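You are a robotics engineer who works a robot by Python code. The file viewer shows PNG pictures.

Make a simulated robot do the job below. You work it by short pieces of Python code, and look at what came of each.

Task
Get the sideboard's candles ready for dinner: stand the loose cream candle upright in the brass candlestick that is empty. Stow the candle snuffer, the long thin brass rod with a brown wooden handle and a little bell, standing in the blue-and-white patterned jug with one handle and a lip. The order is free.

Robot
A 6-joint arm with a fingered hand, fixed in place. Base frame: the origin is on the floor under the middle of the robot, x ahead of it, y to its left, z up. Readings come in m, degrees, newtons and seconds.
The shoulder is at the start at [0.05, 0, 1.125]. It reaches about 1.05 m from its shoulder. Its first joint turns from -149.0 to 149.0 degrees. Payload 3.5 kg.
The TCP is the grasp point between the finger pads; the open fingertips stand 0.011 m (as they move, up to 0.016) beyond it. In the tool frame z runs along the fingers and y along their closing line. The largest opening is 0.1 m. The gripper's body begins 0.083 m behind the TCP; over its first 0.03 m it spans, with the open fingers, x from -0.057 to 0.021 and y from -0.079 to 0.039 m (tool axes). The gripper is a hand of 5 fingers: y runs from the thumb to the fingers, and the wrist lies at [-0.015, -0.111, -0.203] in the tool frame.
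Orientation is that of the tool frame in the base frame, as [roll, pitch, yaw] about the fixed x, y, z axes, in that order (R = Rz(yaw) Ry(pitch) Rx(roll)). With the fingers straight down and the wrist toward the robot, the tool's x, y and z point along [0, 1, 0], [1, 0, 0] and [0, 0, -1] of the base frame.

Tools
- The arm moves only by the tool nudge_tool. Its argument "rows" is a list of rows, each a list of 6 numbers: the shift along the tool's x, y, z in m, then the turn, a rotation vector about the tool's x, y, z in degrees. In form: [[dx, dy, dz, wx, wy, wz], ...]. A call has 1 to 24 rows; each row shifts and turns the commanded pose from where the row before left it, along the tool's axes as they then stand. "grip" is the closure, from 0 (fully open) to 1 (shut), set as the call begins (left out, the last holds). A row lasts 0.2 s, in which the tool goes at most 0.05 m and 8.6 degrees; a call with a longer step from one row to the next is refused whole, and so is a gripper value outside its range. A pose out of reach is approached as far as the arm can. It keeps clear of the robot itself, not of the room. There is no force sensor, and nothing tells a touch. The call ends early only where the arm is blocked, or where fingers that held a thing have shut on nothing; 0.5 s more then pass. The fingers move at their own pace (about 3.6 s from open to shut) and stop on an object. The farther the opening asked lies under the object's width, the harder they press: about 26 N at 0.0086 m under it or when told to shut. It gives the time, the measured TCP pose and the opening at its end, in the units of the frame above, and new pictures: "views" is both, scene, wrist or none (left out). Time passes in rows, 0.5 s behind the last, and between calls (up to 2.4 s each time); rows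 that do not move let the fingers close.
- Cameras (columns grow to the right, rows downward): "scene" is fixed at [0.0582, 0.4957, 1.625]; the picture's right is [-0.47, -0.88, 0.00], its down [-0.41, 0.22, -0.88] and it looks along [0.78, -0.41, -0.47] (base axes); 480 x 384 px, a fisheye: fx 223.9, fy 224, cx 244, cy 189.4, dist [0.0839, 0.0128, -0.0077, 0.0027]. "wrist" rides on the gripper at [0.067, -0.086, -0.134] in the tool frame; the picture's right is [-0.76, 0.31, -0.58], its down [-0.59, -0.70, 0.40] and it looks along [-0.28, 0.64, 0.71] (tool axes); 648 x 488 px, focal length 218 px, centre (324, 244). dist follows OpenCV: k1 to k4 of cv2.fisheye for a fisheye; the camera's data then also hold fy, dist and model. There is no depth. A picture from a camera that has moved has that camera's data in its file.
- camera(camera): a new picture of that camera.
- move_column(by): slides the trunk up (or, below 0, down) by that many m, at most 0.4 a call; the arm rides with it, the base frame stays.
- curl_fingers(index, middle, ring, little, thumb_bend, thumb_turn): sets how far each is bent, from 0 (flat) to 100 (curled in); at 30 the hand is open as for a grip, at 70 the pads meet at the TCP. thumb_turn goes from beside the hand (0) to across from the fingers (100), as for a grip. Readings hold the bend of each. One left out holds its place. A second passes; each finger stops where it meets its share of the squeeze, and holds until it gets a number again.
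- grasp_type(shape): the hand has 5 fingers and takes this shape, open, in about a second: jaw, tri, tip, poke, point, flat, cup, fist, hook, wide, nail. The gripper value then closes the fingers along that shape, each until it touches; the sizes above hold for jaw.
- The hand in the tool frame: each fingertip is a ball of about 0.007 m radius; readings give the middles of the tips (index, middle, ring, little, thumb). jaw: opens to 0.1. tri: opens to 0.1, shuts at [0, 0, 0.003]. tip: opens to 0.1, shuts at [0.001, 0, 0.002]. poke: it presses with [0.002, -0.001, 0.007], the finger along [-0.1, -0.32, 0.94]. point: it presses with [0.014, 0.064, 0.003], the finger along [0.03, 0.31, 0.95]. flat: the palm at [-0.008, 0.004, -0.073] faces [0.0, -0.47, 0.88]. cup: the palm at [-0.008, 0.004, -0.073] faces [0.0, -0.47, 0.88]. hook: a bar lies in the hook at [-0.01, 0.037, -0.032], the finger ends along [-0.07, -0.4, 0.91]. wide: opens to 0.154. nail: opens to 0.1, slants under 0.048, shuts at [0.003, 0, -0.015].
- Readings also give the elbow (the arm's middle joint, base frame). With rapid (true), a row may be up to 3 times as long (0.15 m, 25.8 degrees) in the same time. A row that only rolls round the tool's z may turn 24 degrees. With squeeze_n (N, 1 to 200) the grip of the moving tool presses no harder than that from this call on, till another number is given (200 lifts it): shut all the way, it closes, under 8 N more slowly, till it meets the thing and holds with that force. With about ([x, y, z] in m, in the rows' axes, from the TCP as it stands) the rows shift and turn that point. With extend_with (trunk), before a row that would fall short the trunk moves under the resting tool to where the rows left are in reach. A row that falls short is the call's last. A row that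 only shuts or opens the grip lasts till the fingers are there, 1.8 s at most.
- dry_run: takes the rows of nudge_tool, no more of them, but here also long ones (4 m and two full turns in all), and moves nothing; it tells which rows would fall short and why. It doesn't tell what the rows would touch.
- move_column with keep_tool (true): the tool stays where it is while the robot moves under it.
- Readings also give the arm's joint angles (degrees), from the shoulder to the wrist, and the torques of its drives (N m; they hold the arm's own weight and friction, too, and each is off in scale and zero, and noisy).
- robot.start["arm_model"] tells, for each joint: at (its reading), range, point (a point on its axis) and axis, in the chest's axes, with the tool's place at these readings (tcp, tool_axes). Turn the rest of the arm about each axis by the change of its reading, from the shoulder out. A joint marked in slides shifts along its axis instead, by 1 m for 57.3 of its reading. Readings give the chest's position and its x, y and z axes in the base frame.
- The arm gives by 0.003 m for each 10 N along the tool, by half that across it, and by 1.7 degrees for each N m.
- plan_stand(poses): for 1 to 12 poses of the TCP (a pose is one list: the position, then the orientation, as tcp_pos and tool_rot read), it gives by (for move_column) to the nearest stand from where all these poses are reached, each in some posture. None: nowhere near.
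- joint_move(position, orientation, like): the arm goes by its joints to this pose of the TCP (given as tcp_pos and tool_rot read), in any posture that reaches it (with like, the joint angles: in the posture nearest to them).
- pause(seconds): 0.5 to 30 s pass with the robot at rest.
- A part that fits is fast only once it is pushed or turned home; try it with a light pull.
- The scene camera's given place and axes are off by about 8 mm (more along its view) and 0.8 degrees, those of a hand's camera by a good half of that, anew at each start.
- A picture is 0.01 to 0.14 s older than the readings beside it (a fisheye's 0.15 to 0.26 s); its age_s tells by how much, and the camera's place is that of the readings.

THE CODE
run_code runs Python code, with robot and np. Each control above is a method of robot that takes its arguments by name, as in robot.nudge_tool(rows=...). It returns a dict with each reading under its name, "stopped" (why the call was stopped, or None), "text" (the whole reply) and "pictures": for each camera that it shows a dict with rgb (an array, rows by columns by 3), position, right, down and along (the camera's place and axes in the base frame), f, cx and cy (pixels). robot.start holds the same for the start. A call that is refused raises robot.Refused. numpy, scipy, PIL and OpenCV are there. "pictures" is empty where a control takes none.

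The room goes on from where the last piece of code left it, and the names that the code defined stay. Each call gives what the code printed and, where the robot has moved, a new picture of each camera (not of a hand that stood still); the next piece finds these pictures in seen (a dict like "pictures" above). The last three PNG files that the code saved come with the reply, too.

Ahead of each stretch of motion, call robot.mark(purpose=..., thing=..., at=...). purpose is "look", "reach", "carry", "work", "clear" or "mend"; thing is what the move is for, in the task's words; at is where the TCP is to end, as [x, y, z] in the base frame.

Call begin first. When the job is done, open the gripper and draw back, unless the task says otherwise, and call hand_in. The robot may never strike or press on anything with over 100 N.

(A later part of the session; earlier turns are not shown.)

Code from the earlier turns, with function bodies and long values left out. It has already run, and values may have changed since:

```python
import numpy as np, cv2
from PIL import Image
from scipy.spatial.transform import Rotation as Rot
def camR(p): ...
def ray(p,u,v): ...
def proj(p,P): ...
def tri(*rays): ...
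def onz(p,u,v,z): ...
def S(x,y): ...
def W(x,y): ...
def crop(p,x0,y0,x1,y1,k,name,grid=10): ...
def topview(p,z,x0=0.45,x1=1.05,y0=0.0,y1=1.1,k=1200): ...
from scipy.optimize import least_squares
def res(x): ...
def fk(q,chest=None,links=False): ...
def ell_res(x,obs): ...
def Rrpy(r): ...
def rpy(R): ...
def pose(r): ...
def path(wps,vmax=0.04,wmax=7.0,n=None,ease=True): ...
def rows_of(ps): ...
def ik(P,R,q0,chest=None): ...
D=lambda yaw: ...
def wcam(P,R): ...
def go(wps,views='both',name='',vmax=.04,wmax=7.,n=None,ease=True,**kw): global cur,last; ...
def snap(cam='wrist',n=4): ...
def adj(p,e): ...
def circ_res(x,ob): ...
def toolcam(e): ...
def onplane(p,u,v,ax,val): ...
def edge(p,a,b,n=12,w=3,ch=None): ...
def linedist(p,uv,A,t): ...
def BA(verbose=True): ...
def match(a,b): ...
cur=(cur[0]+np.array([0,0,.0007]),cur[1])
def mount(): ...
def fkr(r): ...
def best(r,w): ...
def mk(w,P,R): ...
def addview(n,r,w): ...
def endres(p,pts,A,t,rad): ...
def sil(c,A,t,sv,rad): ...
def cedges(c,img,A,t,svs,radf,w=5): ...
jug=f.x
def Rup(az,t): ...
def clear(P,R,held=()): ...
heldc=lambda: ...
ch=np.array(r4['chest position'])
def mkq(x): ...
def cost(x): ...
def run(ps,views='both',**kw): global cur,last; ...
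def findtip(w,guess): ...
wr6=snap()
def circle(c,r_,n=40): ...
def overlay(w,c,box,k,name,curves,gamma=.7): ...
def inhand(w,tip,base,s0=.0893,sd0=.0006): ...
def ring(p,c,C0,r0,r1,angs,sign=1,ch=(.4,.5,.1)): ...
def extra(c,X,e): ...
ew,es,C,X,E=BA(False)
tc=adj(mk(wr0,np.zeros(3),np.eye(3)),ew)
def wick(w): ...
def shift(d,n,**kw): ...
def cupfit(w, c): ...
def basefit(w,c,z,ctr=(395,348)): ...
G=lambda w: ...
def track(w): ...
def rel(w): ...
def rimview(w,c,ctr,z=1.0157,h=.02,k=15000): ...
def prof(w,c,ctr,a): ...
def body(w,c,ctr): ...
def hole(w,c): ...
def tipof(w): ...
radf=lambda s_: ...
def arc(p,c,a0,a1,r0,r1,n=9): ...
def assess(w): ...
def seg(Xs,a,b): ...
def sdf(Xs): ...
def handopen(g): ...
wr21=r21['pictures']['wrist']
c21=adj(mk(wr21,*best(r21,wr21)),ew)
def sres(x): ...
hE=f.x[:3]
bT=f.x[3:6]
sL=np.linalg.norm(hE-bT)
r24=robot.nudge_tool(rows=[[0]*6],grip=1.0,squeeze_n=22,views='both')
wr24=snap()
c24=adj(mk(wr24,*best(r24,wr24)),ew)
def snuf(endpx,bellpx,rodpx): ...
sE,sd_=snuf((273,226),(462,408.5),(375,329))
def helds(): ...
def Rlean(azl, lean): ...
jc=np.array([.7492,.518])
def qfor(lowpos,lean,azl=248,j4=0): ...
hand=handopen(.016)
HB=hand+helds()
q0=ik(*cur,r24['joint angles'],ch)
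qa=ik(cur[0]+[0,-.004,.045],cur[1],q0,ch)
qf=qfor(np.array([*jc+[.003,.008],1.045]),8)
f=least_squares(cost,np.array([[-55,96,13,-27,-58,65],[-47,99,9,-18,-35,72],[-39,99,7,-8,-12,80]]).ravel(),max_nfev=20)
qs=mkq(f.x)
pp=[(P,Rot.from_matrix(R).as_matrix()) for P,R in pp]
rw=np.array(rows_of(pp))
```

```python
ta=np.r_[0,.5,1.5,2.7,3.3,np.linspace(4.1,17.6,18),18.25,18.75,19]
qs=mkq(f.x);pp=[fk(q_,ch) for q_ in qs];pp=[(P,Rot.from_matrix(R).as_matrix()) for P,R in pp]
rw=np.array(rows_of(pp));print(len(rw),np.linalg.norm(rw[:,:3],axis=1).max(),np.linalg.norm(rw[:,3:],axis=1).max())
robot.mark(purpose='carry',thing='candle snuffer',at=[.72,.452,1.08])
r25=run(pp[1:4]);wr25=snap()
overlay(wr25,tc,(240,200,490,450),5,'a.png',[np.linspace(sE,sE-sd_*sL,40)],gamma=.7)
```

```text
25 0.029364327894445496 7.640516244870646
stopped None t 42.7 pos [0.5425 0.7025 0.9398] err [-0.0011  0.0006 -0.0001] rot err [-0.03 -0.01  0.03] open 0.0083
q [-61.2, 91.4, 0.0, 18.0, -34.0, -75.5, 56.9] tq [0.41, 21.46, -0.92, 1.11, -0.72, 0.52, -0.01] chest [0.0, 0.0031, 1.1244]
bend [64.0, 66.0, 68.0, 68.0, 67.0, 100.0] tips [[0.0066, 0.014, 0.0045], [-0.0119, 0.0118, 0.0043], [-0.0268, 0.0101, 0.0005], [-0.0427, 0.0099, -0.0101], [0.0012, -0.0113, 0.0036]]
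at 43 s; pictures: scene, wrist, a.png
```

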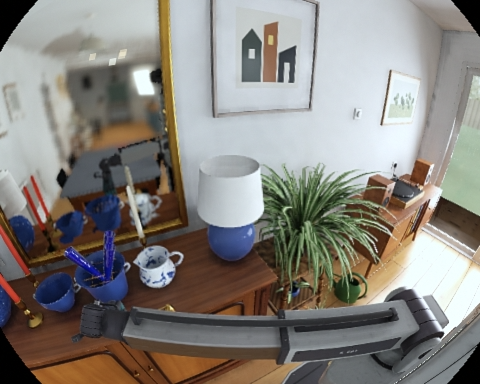

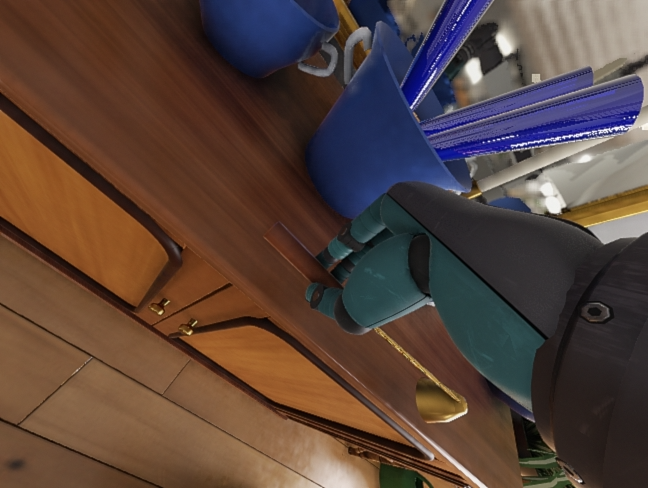

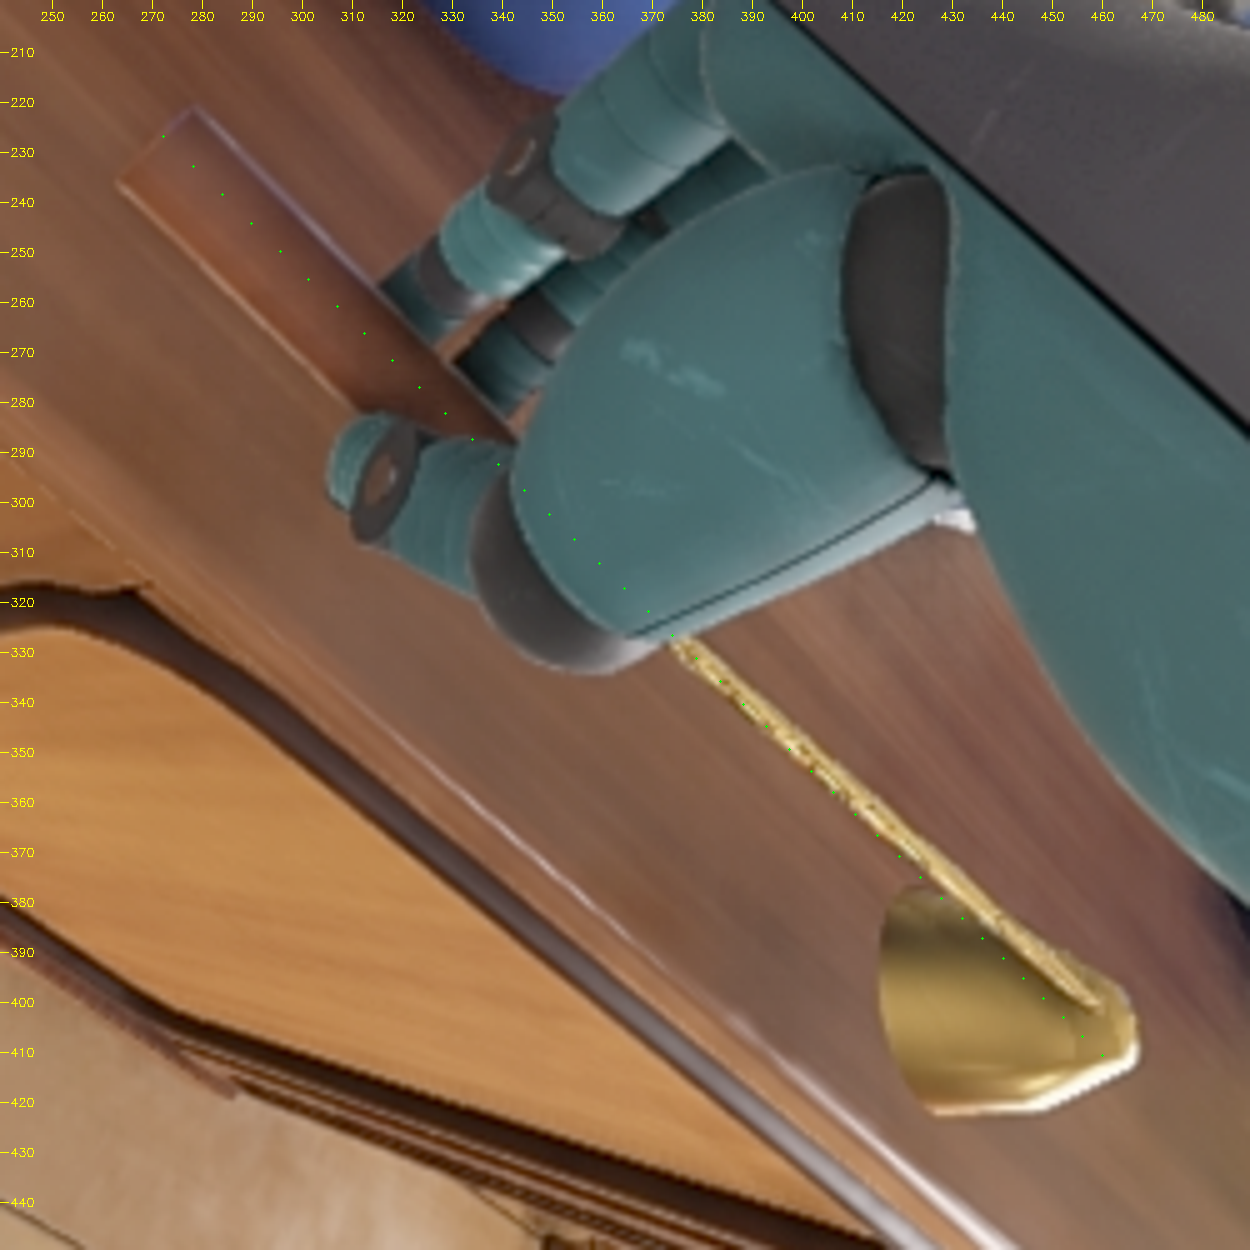

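```python
robot.mark(purpose='carry',thing='candle snuffer',at=[.72,.452,1.08])
r26=run(pp[4:]);wr26=snap();sc26=snap('scene');P26,R26=best(r26,wr26);c26=adj(mk(wr26,P26,R26),ew)
overlay(wr26,c26,(240,200,540,488),4,'a.png',[P26+np.linspace(sE,sE-sd_*sL,40)@R26.T,circle(jug[:3],jug[3],80)],gamma=.7)
crop(sc26,90,160,260,310,8,'b.png');
```

```text
stopped None t 47.5 pos [0.7261 0.469  1.242 ] err [-0.0003  0.0013  0.0008] rot err [-0.11  0.18  0.02] open 0.0096
q [-32.3, 95.2, 0.0, 7.0, -0.1, 7.6, 86.8] tq [0.22, 17.35, -0.97, 3.09, 0.08, 1.4, -0.04] chest [-0.0017, 0.0012, 1.1249]
bend [65.0, 66.0, 68.0, 68.0, 67.0, 100.0] tips [[0.0051, 0.0146, 0.0024], [-0.0119, 0.0118, 0.0043], [-0.0276, 0.0104, 0.0008], [-0.0427, 0.0099, -0.0101], [-0.0006, -0.0118, 0.0023]]
at 48 s; pictures: scene, wrist, a.png, b.png
```

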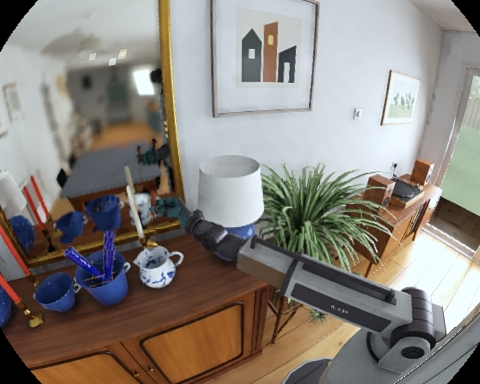

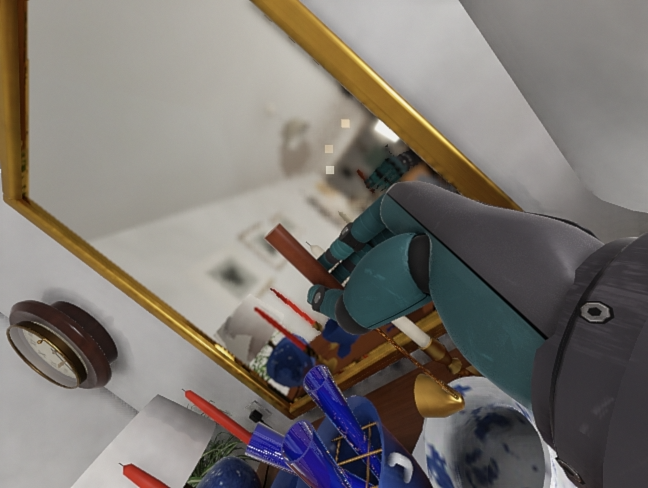

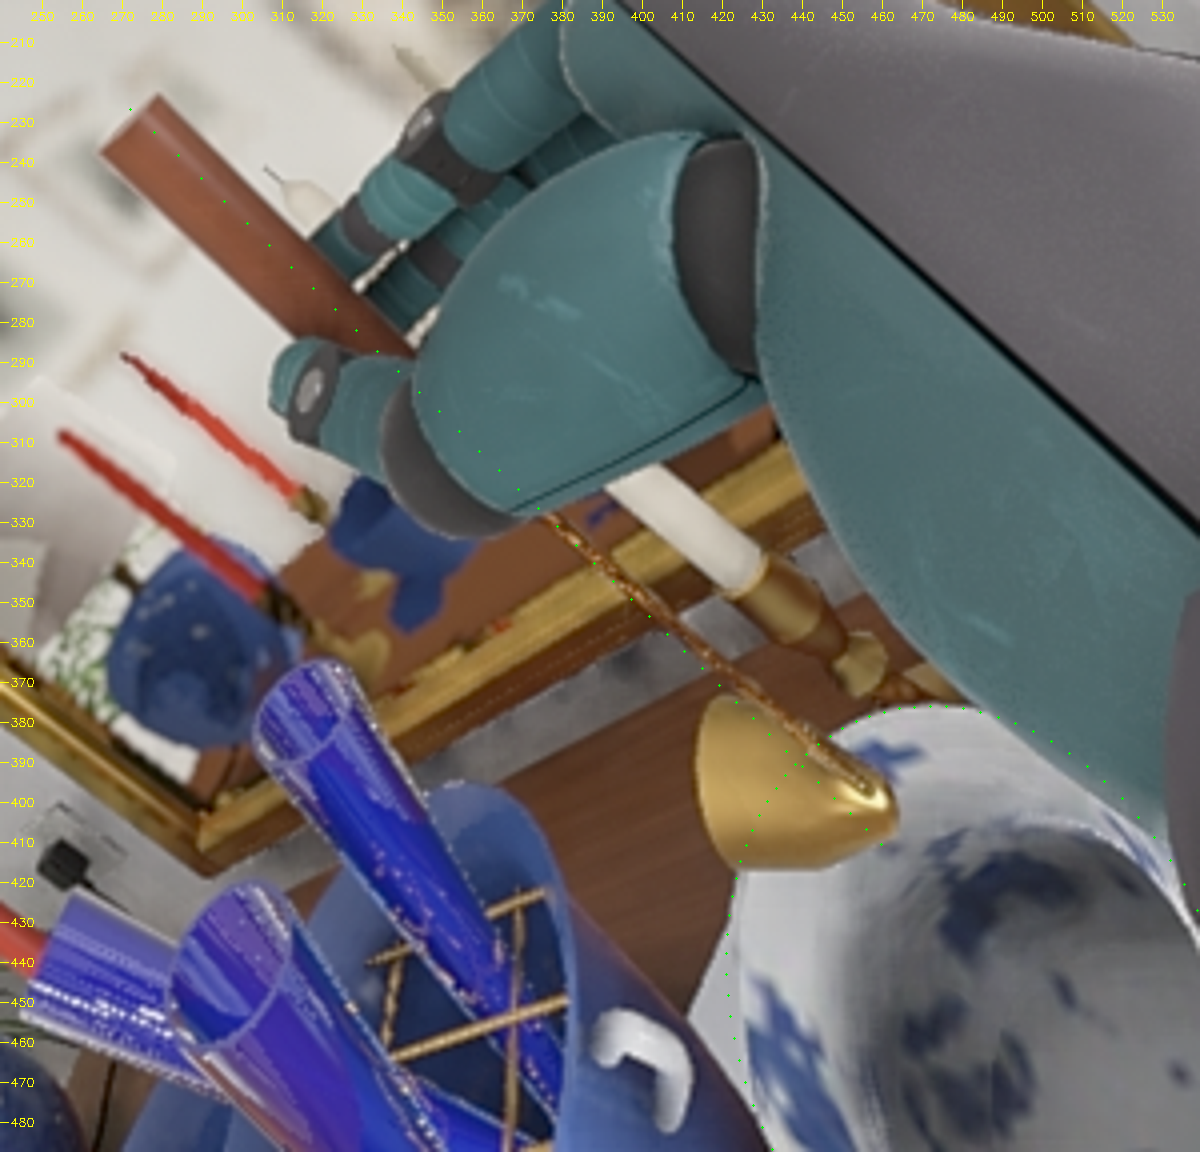

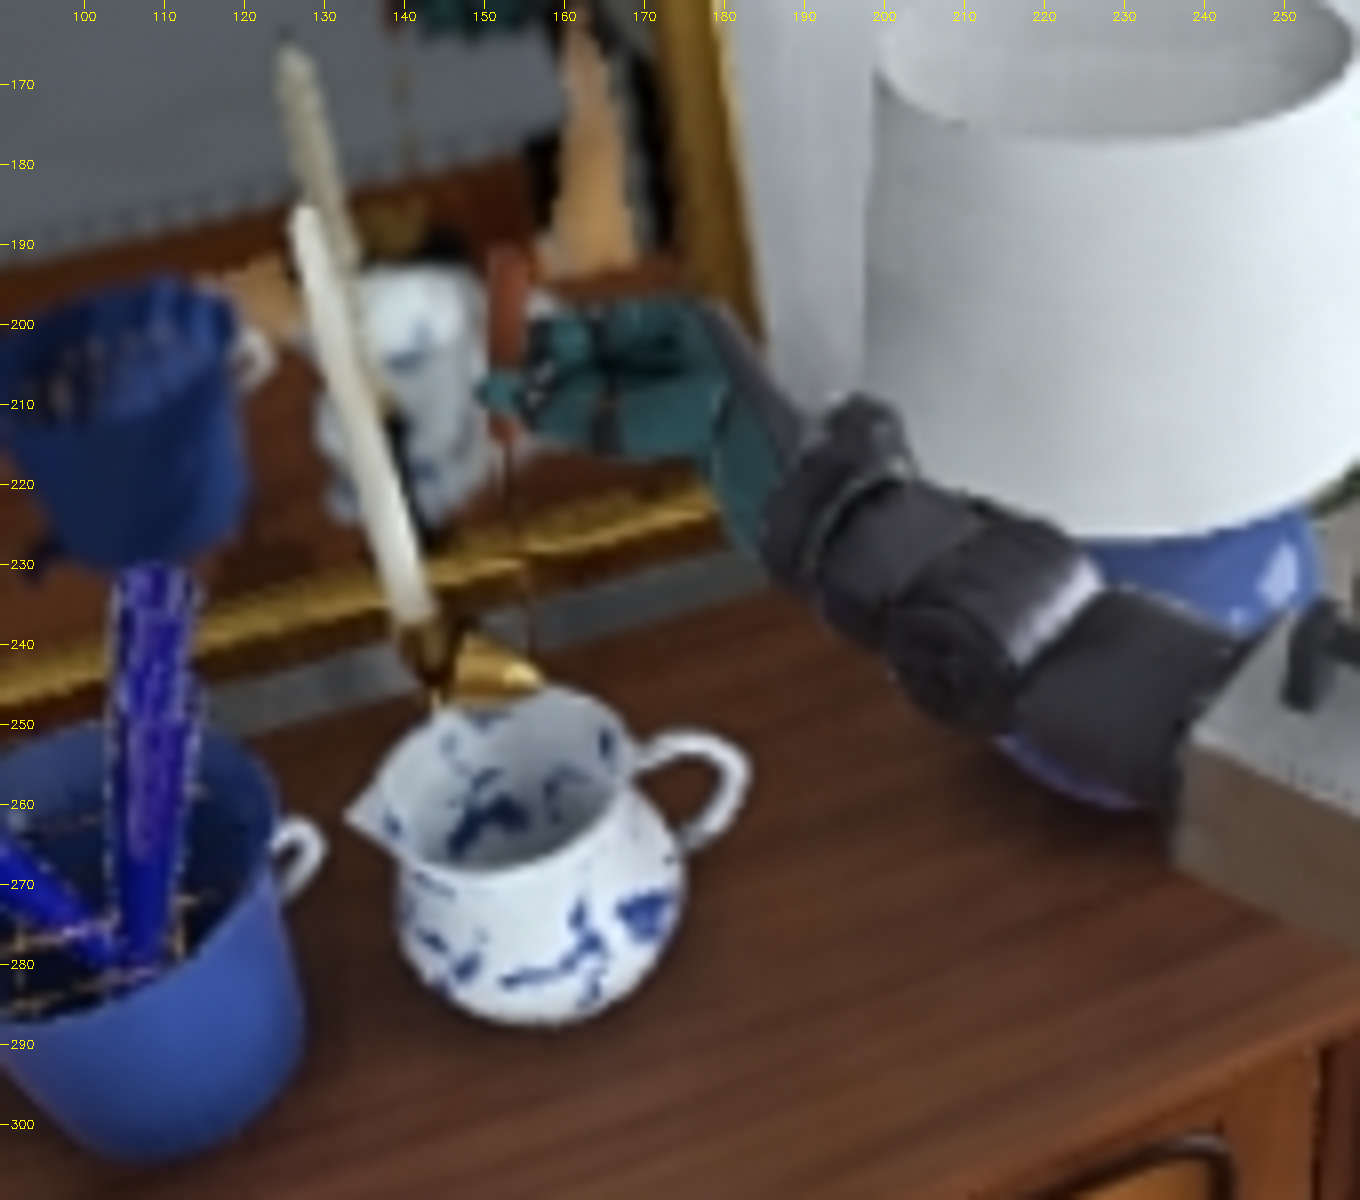

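```python
sE,sd_=snuf((271.5,230),(457.5,398),(377,329))
print('bell top',P26+R26@(sE-sd_*sL),tri(ray(c26,457.5,398),ray(C['s'],156,244.3)))
azl=247;H=np.array([np.cos(np.radians(azl)),np.sin(np.radians(azl)),0])
Rf,low=Rlean(azl,15);U=Rf@sd_
Pf=np.array([0,0,.8895])-Rf@low;Bf=Pf+Rf@(sE-sd_*sL);N=Bf+U*(.977-Bf[2])/U[2]
Pf=Pf+np.r_[jc+H[:2]*.0465-N[:2],0];print('tcp',Pf,'low',Pf+Rf@low,'end',Pf+Rf@sE,ik(Pf,Rf,qf,ch))
Rm,_=Rlean(azl,10);Pm=np.r_[jc-H[:2]*.013,.97]-Rm@low
ps=path([cur,(Pm,Rm),(Pf+[0,0,.004],Rf)],vmax=.022)
def inner(z): return np.interp(z,[.889,.93,.977,1.003,1.004],[.052,.068,.05,.06,.2])
for P,R in ps:
    hs=helds();Q=P+np.array([c for c,_ in hs])@R.T
    print(P.round(3),round((inner(Q[:,2])-np.hypot(*(Q[:,:2]-jc).T)-[r_ for _,r_ in hs]).min(),3),clear(P,R))
print(robot.dry_run(rows=rows_of(ps))['text'])
```

```text
end [0.0539 0.0092 0.0004] dir [ 0.9921  0.1244 -0.0151] cost 3.5
bell top [0.7476 0.4921 1.0603] (array([0.7523, 0.4925, 1.0557]), [0.0001, 0.0001])
tcp [0.7177 0.4501 1.0777] low [0.7543 0.5301 0.8895] end [0.7149 0.4373 1.1308] [-32.7204  78.0345   0.       6.8554   8.3311  27.7717  84.5444]
[0.726 0.468 1.241] 0.128 {'hand': [('shade', 0.072), ('candle', 0.141)]}
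[0.726 0.468 1.234] 0.128 {'hand': [('shade', 0.071), ('candle', 0.141)]}
[0.726 0.468 1.219] 0.128 {'hand': [('shade', 0.07), ('candle', 0.142)]}
[0.726 0.467 1.2  ] 0.127 {'hand': [('shade', 0.069), ('candle', 0.143)]}
[0.725 0.466 1.18 ] 0.028 {'hand': [('shade', 0.067), ('handle', 0.124)]}
[0.724 0.465 1.161] 0.021 {'hand': [('shade', 0.064), ('handle', 0.104)]}
[0.723 0.463 1.141] 0.021 {'hand': [('shade', 0.061), ('handle', 0.085)]}
[0.722 0.46  1.122] 0.018 {'hand': [('shade', 0.058), ('handle', 0.066)]}
[0.72  0.455 1.103] 0.011 {'hand': [('handle', 0.049), ('jug', 0.05)]}
[0.718 0.452 1.088] 0.006 {'hand': [('jug', 0.037), ('handle', 0.037)]}
[0.718 0.45  1.082] 0.002 {'hand': [('jug', 0.031), ('handle', 0.032)]}
every row is in reach
fingertips at the last pose, as now bent (base frame): [[0.73, 0.446, 1.089], [0.732, 0.451, 1.072], [0.732, 0.452, 1.057], [0.732, 0.443, 1.039], [0.707, 0.458, 1.08]]
at 48 s; pictures: scene, wrist
```

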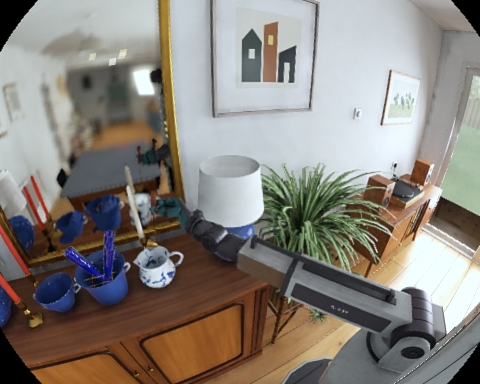

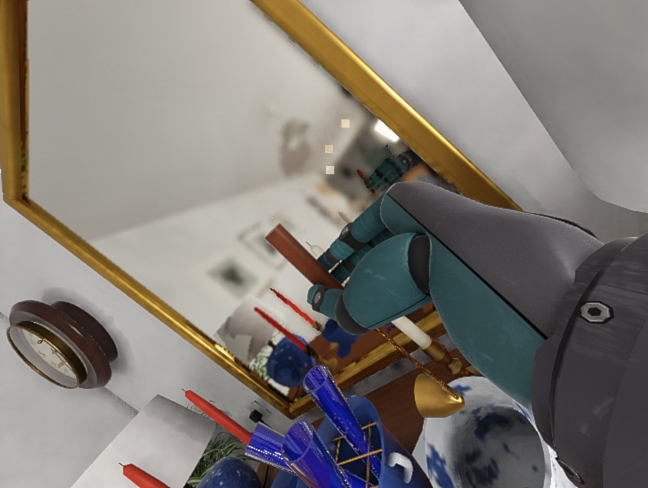

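```python
robot.mark(purpose='carry',thing='candle snuffer',at=Pf.tolist())
ps=path([cur,(Pm,Rm),(Pf+[0,0,.005],Rf)],vmax=.021)
r27=run(ps[1:]);wr27=snap();P27,R27=best(r27,wr27);c27=adj(mk(wr27,P27,R27),ew)
overlay(wr27,c27,(240,200,540,488),4,'a.png',[P27+np.linspace(sE,sE-sd_*sL,40)@R27.T,circle(jug[:3],jug[3],80)],gamma=.7)
crop(snap('scene'),110,190,240,310,10,'b.png');
```

```text
stopped None t 49.9 pos [0.7162 0.452  1.0839] err [-0.0015  0.0019  0.0012] rot err [-0.14  0.29 -0.1 ] open 0.0096
q [-32.8, 78.7, 0.0, 6.8, 9.1, 27.0, 83.9] tq [0.77, 17.04, -0.86, -4.8, -0.1, 1.36, -0.01] chest [-0.0017, 0.0013, 1.1249]
bend [66.0, 66.0, 69.0, 68.0, 67.0, 100.0] tips [[0.005, 0.0123, 0.0027], [-0.0122, 0.0123, 0.0031], [-0.0282, 0.0096, 0.0], [-0.0427, 0.0099, -0.0101], [-0.0006, -0.0118, 0.0023]]
at 50 s; pictures: scene, wrist, a.png, b.png
```

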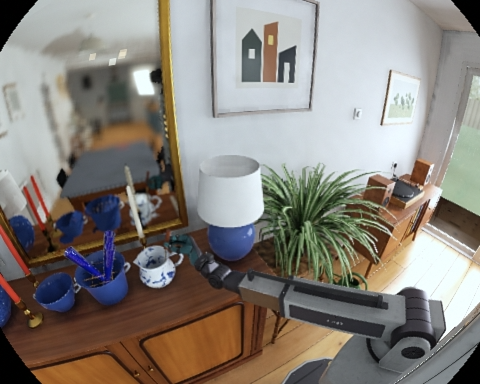

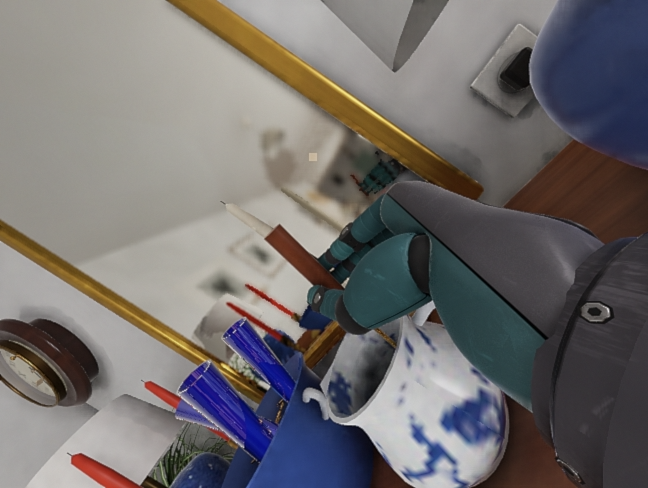

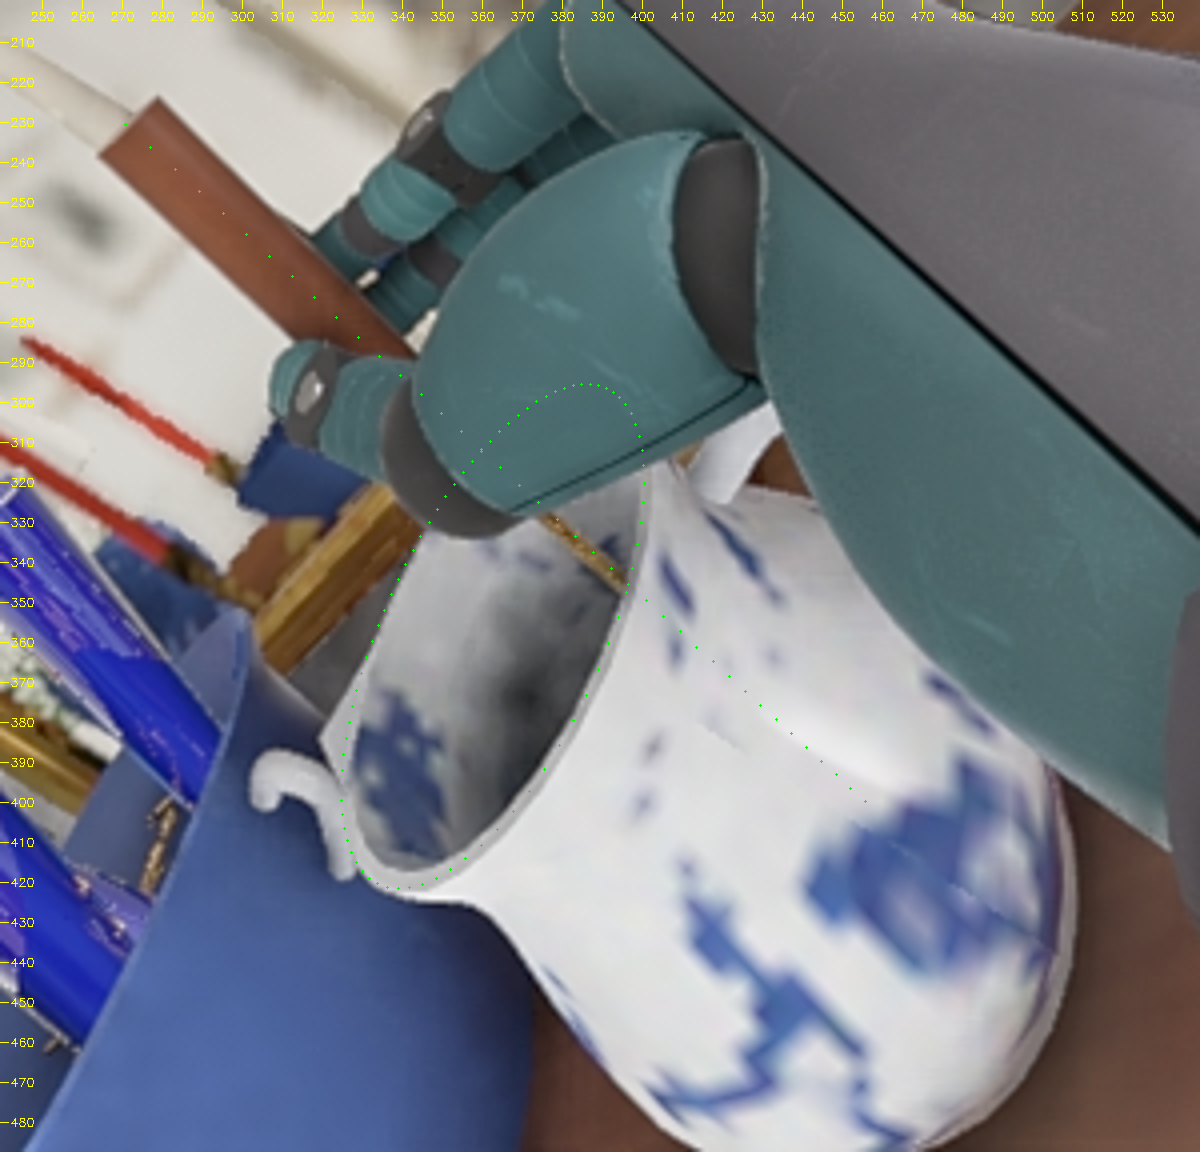

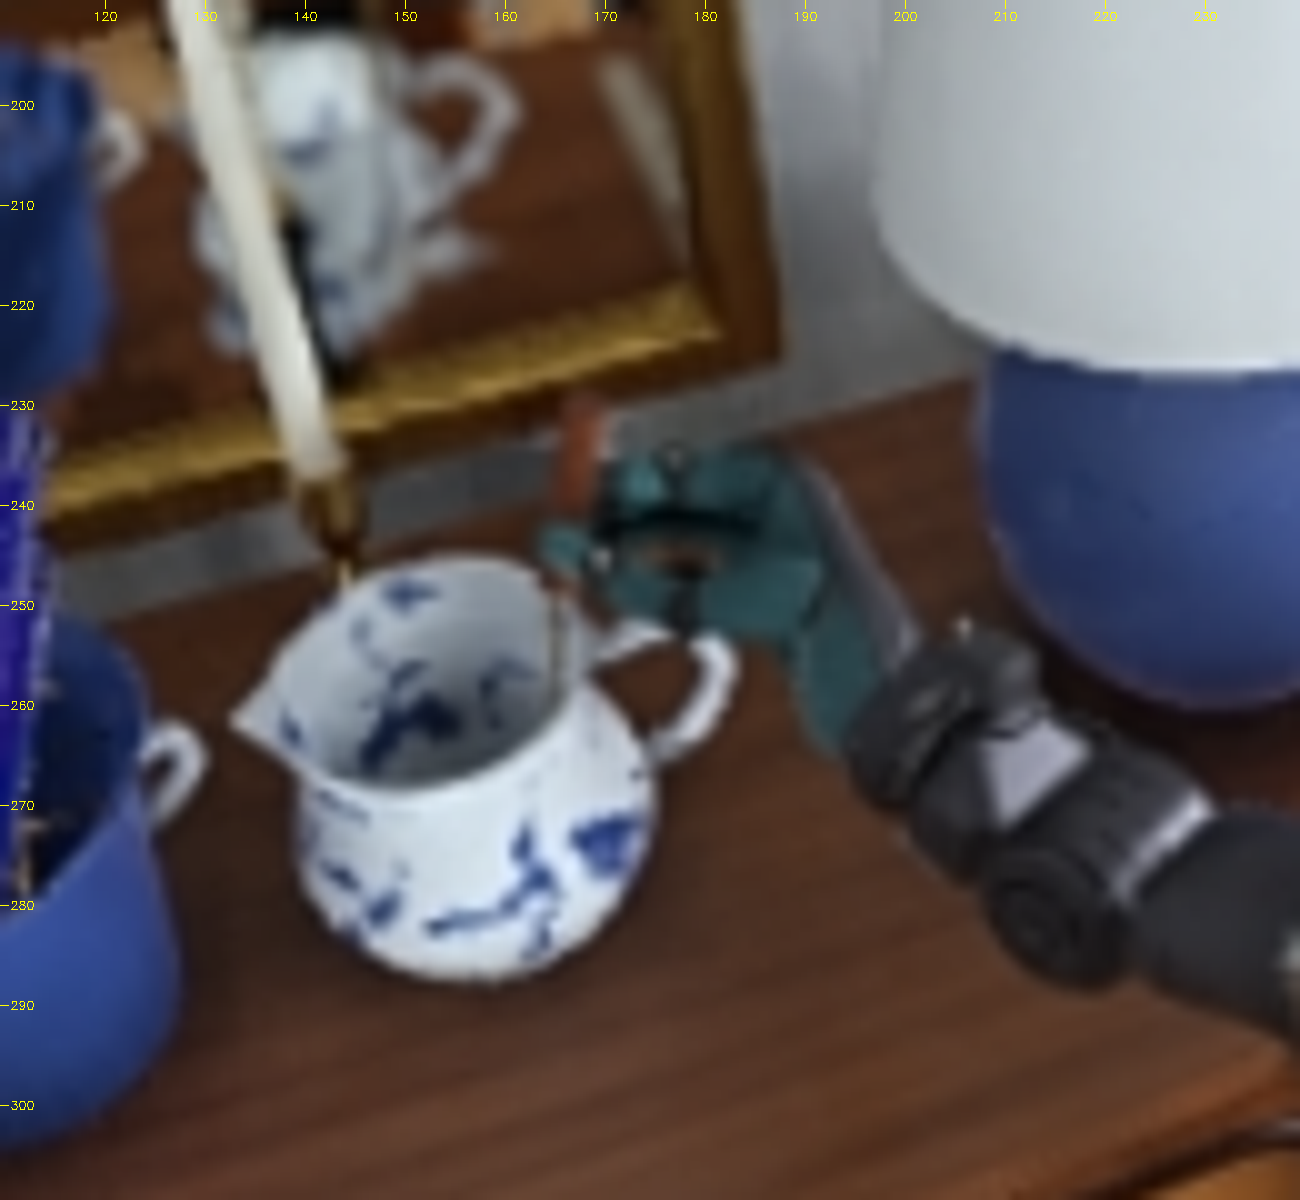

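```python
r28=shift([-.0004,-.001,-.006],2)
if r28['joint torques'][5]>1.15 and r28['joint torques'][1]>15.8:
    r28=shift([0,0,-.003],1)
wr28=snap();P28,R28=best(r28,wr28);c28=adj(mk(wr28,P28,R28),ew);print('low',P28+R28@low)
overlay(wr28,c28,(240,200,540,488),4,'a.png',[P28+np.linspace(sE,sE-sd_*sL,40)@R28.T,circle(jug[:3],jug[3],80)],gamma=.7)
```

```text
stopped None t 51.3 pos [0.7157 0.4498 1.0769] err [-0.0016  0.0007  0.0002] rot err [-0.14  0.29 -0.1 ] open 0.0096
q [-32.7, 78.0, 0.0, 6.8, 8.6, 27.6, 84.3] tq [0.68, 16.31, -0.89, -4.83, -0.14, 1.4, -0.06] chest [-0.0018, 0.0012, 1.1249]
bend [66.0, 66.0, 69.0, 68.0, 67.0, 100.0] tips [[0.005, 0.0123, 0.0027], [-0.0122, 0.0123, 0.0031], [-0.0282, 0.0096, 0.0], [-0.0427, 0.0099, -0.0101], [-0.0006, -0.0118, 0.0023]]
stopped None t 51.9 pos [0.7159 0.4506 1.0763] err [-0.0014  0.0015  0.0026] rot err [ 0.06  0.06 -0.1 ] open 0.0096
q [-32.7, 77.8, 0.0, 6.8, 8.6, 28.0, 84.3] tq [0.32, 12.38, -0.86, -2.69, -0.31, -0.19, -0.24] chest [-0.001, 0.0006, 1.1251]
bend [66.0, 66.0, 69.0, 68.0, 67.0, 100.0] tips [[0.005, 0.0123, 0.0027], [-0.012, 0.0118, 0.0046], [-0.0282, 0.0096, 0.0], [-0.0427, 0.0099, -0.0101], [0.0002, -0.0128, 0.0029]]
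low [0.7533 0.5291 0.8877]
at 52 s; pictures: scene, wrist, a.png
```

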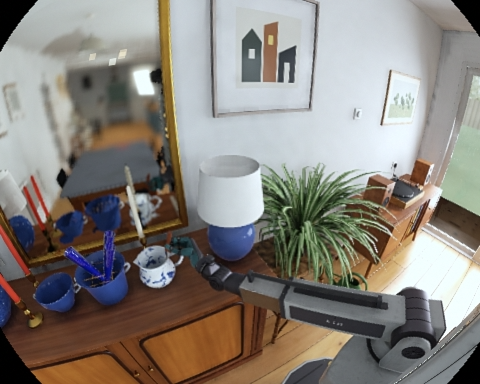

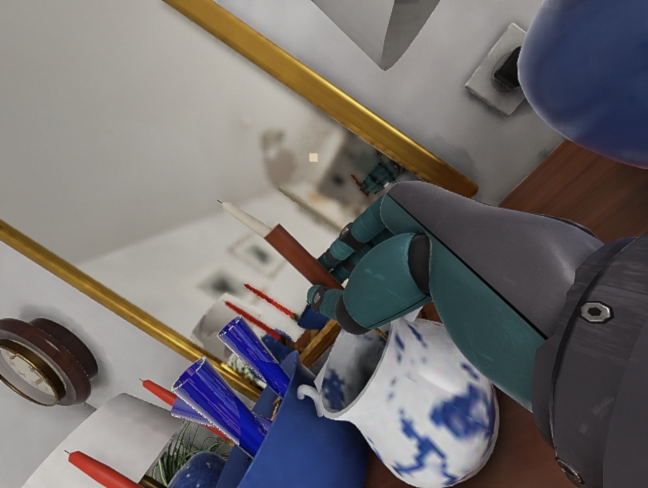

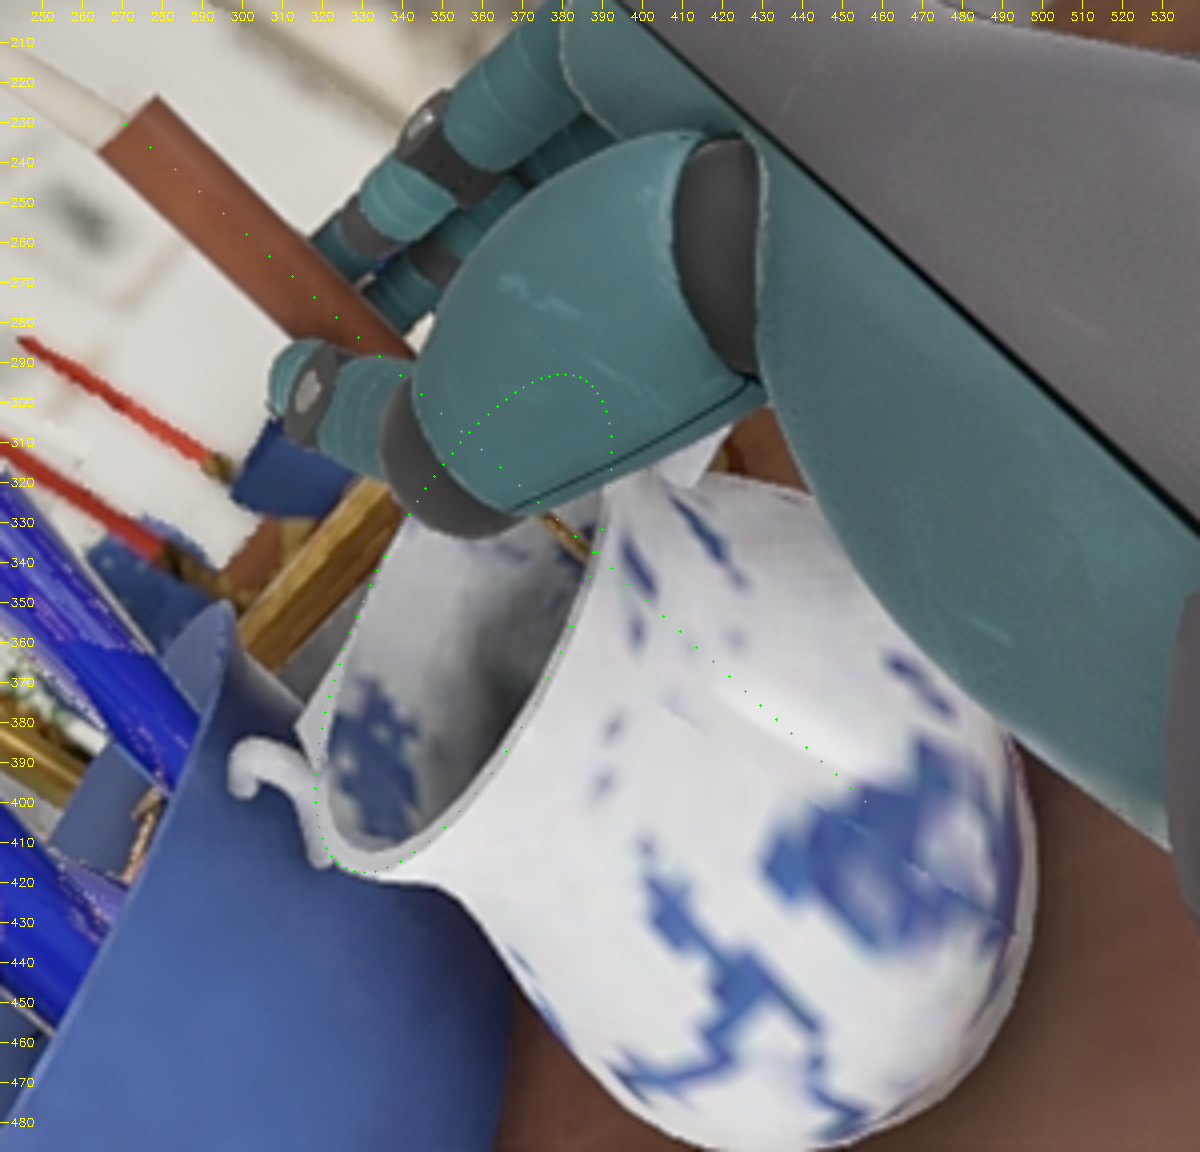

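```python
robot.mark(purpose='clear',thing='candle snuffer',at=(cur[0]+[0,0,.0027]).tolist())
pz=(cur[0]+[0,0,.0027],cur[1])
r29=run([pz]*7,grip=0.3);wr29=snap();P29,R29=best(r29,wr29);c29=adj(mk(wr29,P29,R29),ew);sc29=snap('scene')
overlay(wr29,c29,(240,180,540,488),4,'a.png',[P29+np.linspace(sE,sE-sd_*sL,40)@R29.T],gamma=.7)
crop(sc29,110,190,240,310,10,'b.png');
```

```text
stopped None t 53.8 pos [0.7164 0.4508 1.0759] err [-0.0009  0.0017 -0.0005] rot err [-0.05  0.1  -0.11] open 0.0684
q [-32.7, 77.9, 0.0, 6.8, 8.6, 27.7, 84.4] tq [0.53, 16.68, -0.93, -5.12, -0.08, 1.32, -0.08] chest [-0.0005, 0.0011, 1.1247]
bend [41.0, 42.0, 42.0, 42.0, 42.0, 100.0] tips [[0.0068, 0.0438, 0.0036], [-0.0115, 0.0419, 0.0051], [-0.0271, 0.0415, -0.0006], [-0.0423, 0.043, -0.0145], [-0.0005, -0.0416, 0.0022]]
at 54 s; pictures: scene, wrist, a.png, b.png
```

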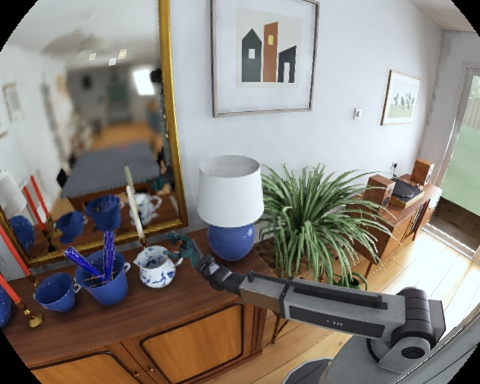

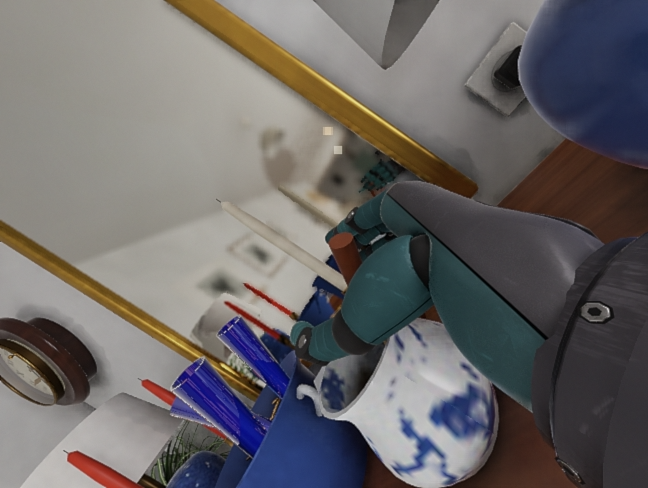

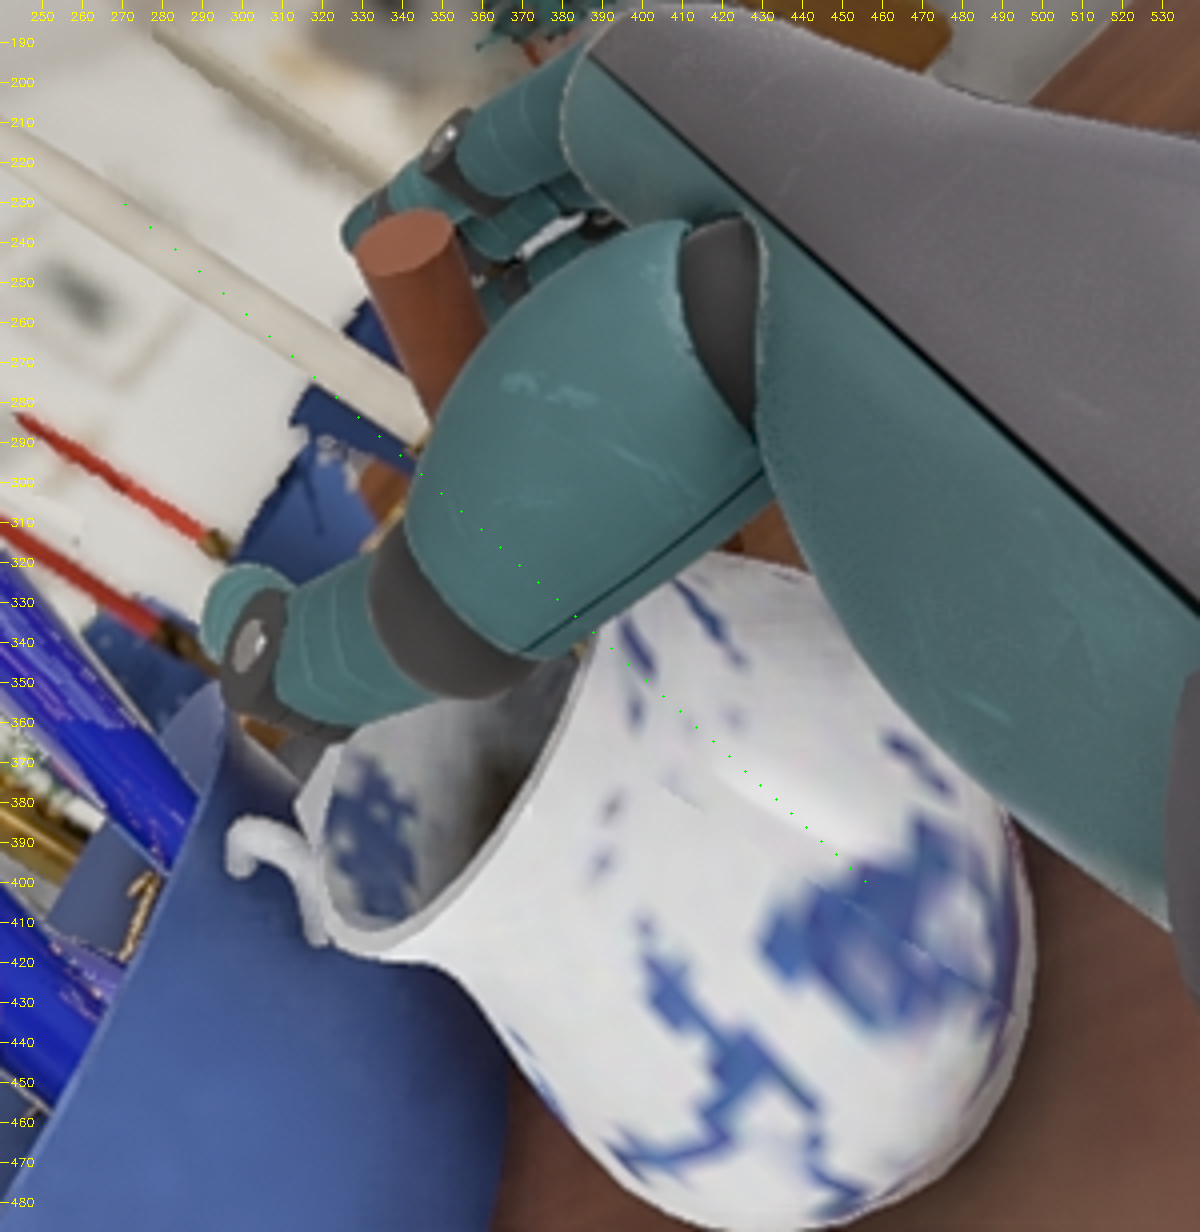

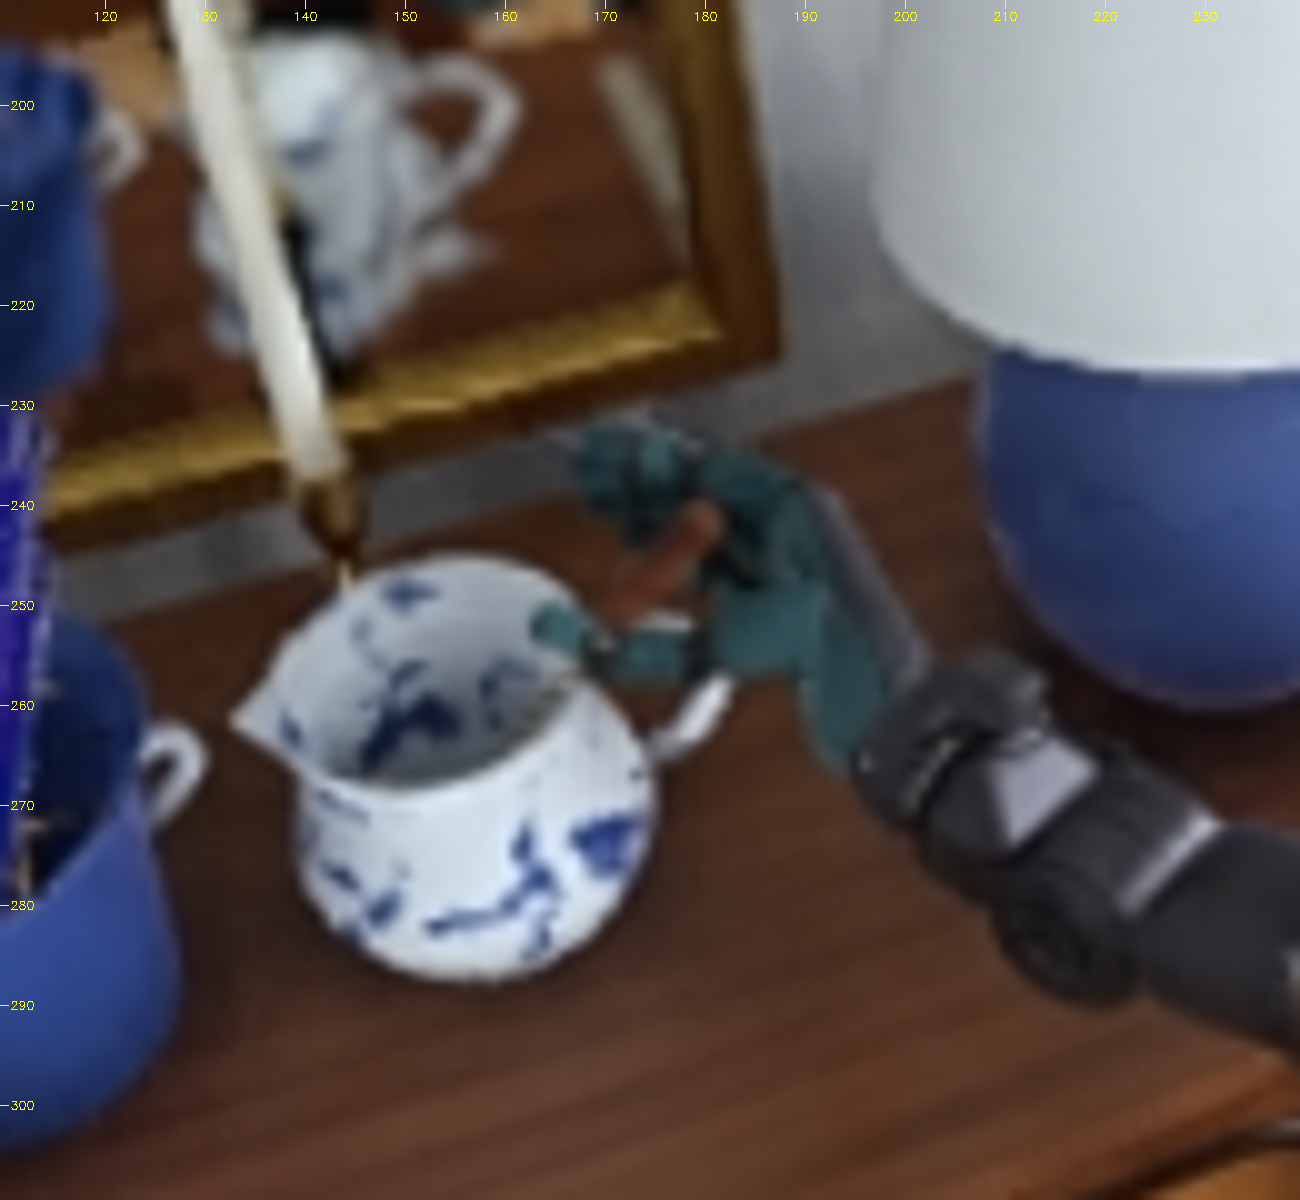

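```python
Eh,e_=tri(ray(c29,340.5,240),ray(C['s'],180,241.3));print('end',Eh,e_,'tool',R29.T@(Eh-P29))
pts=[(330,248),(345,282),(354,241),(360.5,261)]
def res(x):
    A=x[:3];t=np.array([x[3],x[4],1.]);t/=np.linalg.norm(t)
    def sd(p,uv):
        o,d=ray(p,*uv);n=np.cross(d,t);return (o-A)@n/np.linalg.norm(n)
    return np.r_[(proj(c29,A)[0]-(340.5,240))/1,(proj(C['s'],A)[0]-(180,241.3))/.7,[(linedist(c29,uv,A,t)-.008)/.0005 for uv in pts],[sd(C['s'],uv)/.002 for uv in((171.5,250.5),(164,260))],sd(c29,(385,342))/.002,endres(c29,[(328.3,242.5),(336,248.3),(348,244.5),(353,237),(346,232),(335,235)],A,t,.008)/.0005]
f=least_squares(res,np.r_[Eh,-.3,-.7]);A=f.x[:3];t=np.array([*f.x[3:],1.]);t/=np.linalg.norm(t);print(A,t,'lean',np.degrees(np.arccos(t[2])),'cost',f.cost)
B=A-t*sL;print('bell top',B,'from centre',B[:2]-jc)
for z in(.977,.99,1.003): Q=A+t*(z-A[2])/t[2];print(z,Q,np.hypot(*(Q[:2]-jc)),'from end',np.linalg.norm(Q-A))
print('tool frame',R29.T@(A-P29),R29.T@(A-t*.09-P29))
hand=handopen(.07);Bc=np.array([c for c,_ in hand]);Br=np.array([r_ for _,r_ in hand])
print((seg(P29+Bc@R29.T,A,B)-Br-.008).round(3))
w=robot.camera(camera='wrist')['pictures']['wrist'];print(np.abs(G(w)[225:290,320:370].astype(float)-G(r29['pictures']['wrist'])[225:290,320:370]).mean())
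Image.fromarray(np.hstack([r29['pictures']['wrist']['rgb'][180:420,250:450],w['rgb'][180:420,250:450]])).resize((1200,720)).save('a.png')
```

```text
end [0.6977 0.4062 1.0838] [0.0005, 0.0005] tool [ 0.0199  0.0019 -0.0437]
[0.6967 0.4055 1.0844] [-0.2542 -0.6061  0.7537] lean 41.08943734612685 cost 4.978896356942288
bell top [0.7575 0.5504 0.9041] from centre [0.0083 0.0324]
0.977 [0.7329 0.4918 0.977 ] 0.03083225313607726 from end 0.1425177702273354
0.99 [0.7285 0.4814 0.99  ] 0.04206237218361542 from end 0.12526917507134042
1.003 [0.7241 0.4709 1.003 ] 0.053337477852722325 from end 0.10802057991534554
tool frame [ 0.0208  0.0013 -0.0446] [-0.0587 -0.0089 -0.0036]
[0.041 0.038 0.035 0.033 0.032 0.03  0.026 0.03  0.035 0.021 0.032 0.039
 0.051 0.057 0.077 0.027 0.033 0.111 0.143 0.102 0.07 ]
4.8547692307692305
at 54 s; pictures: a.png
```

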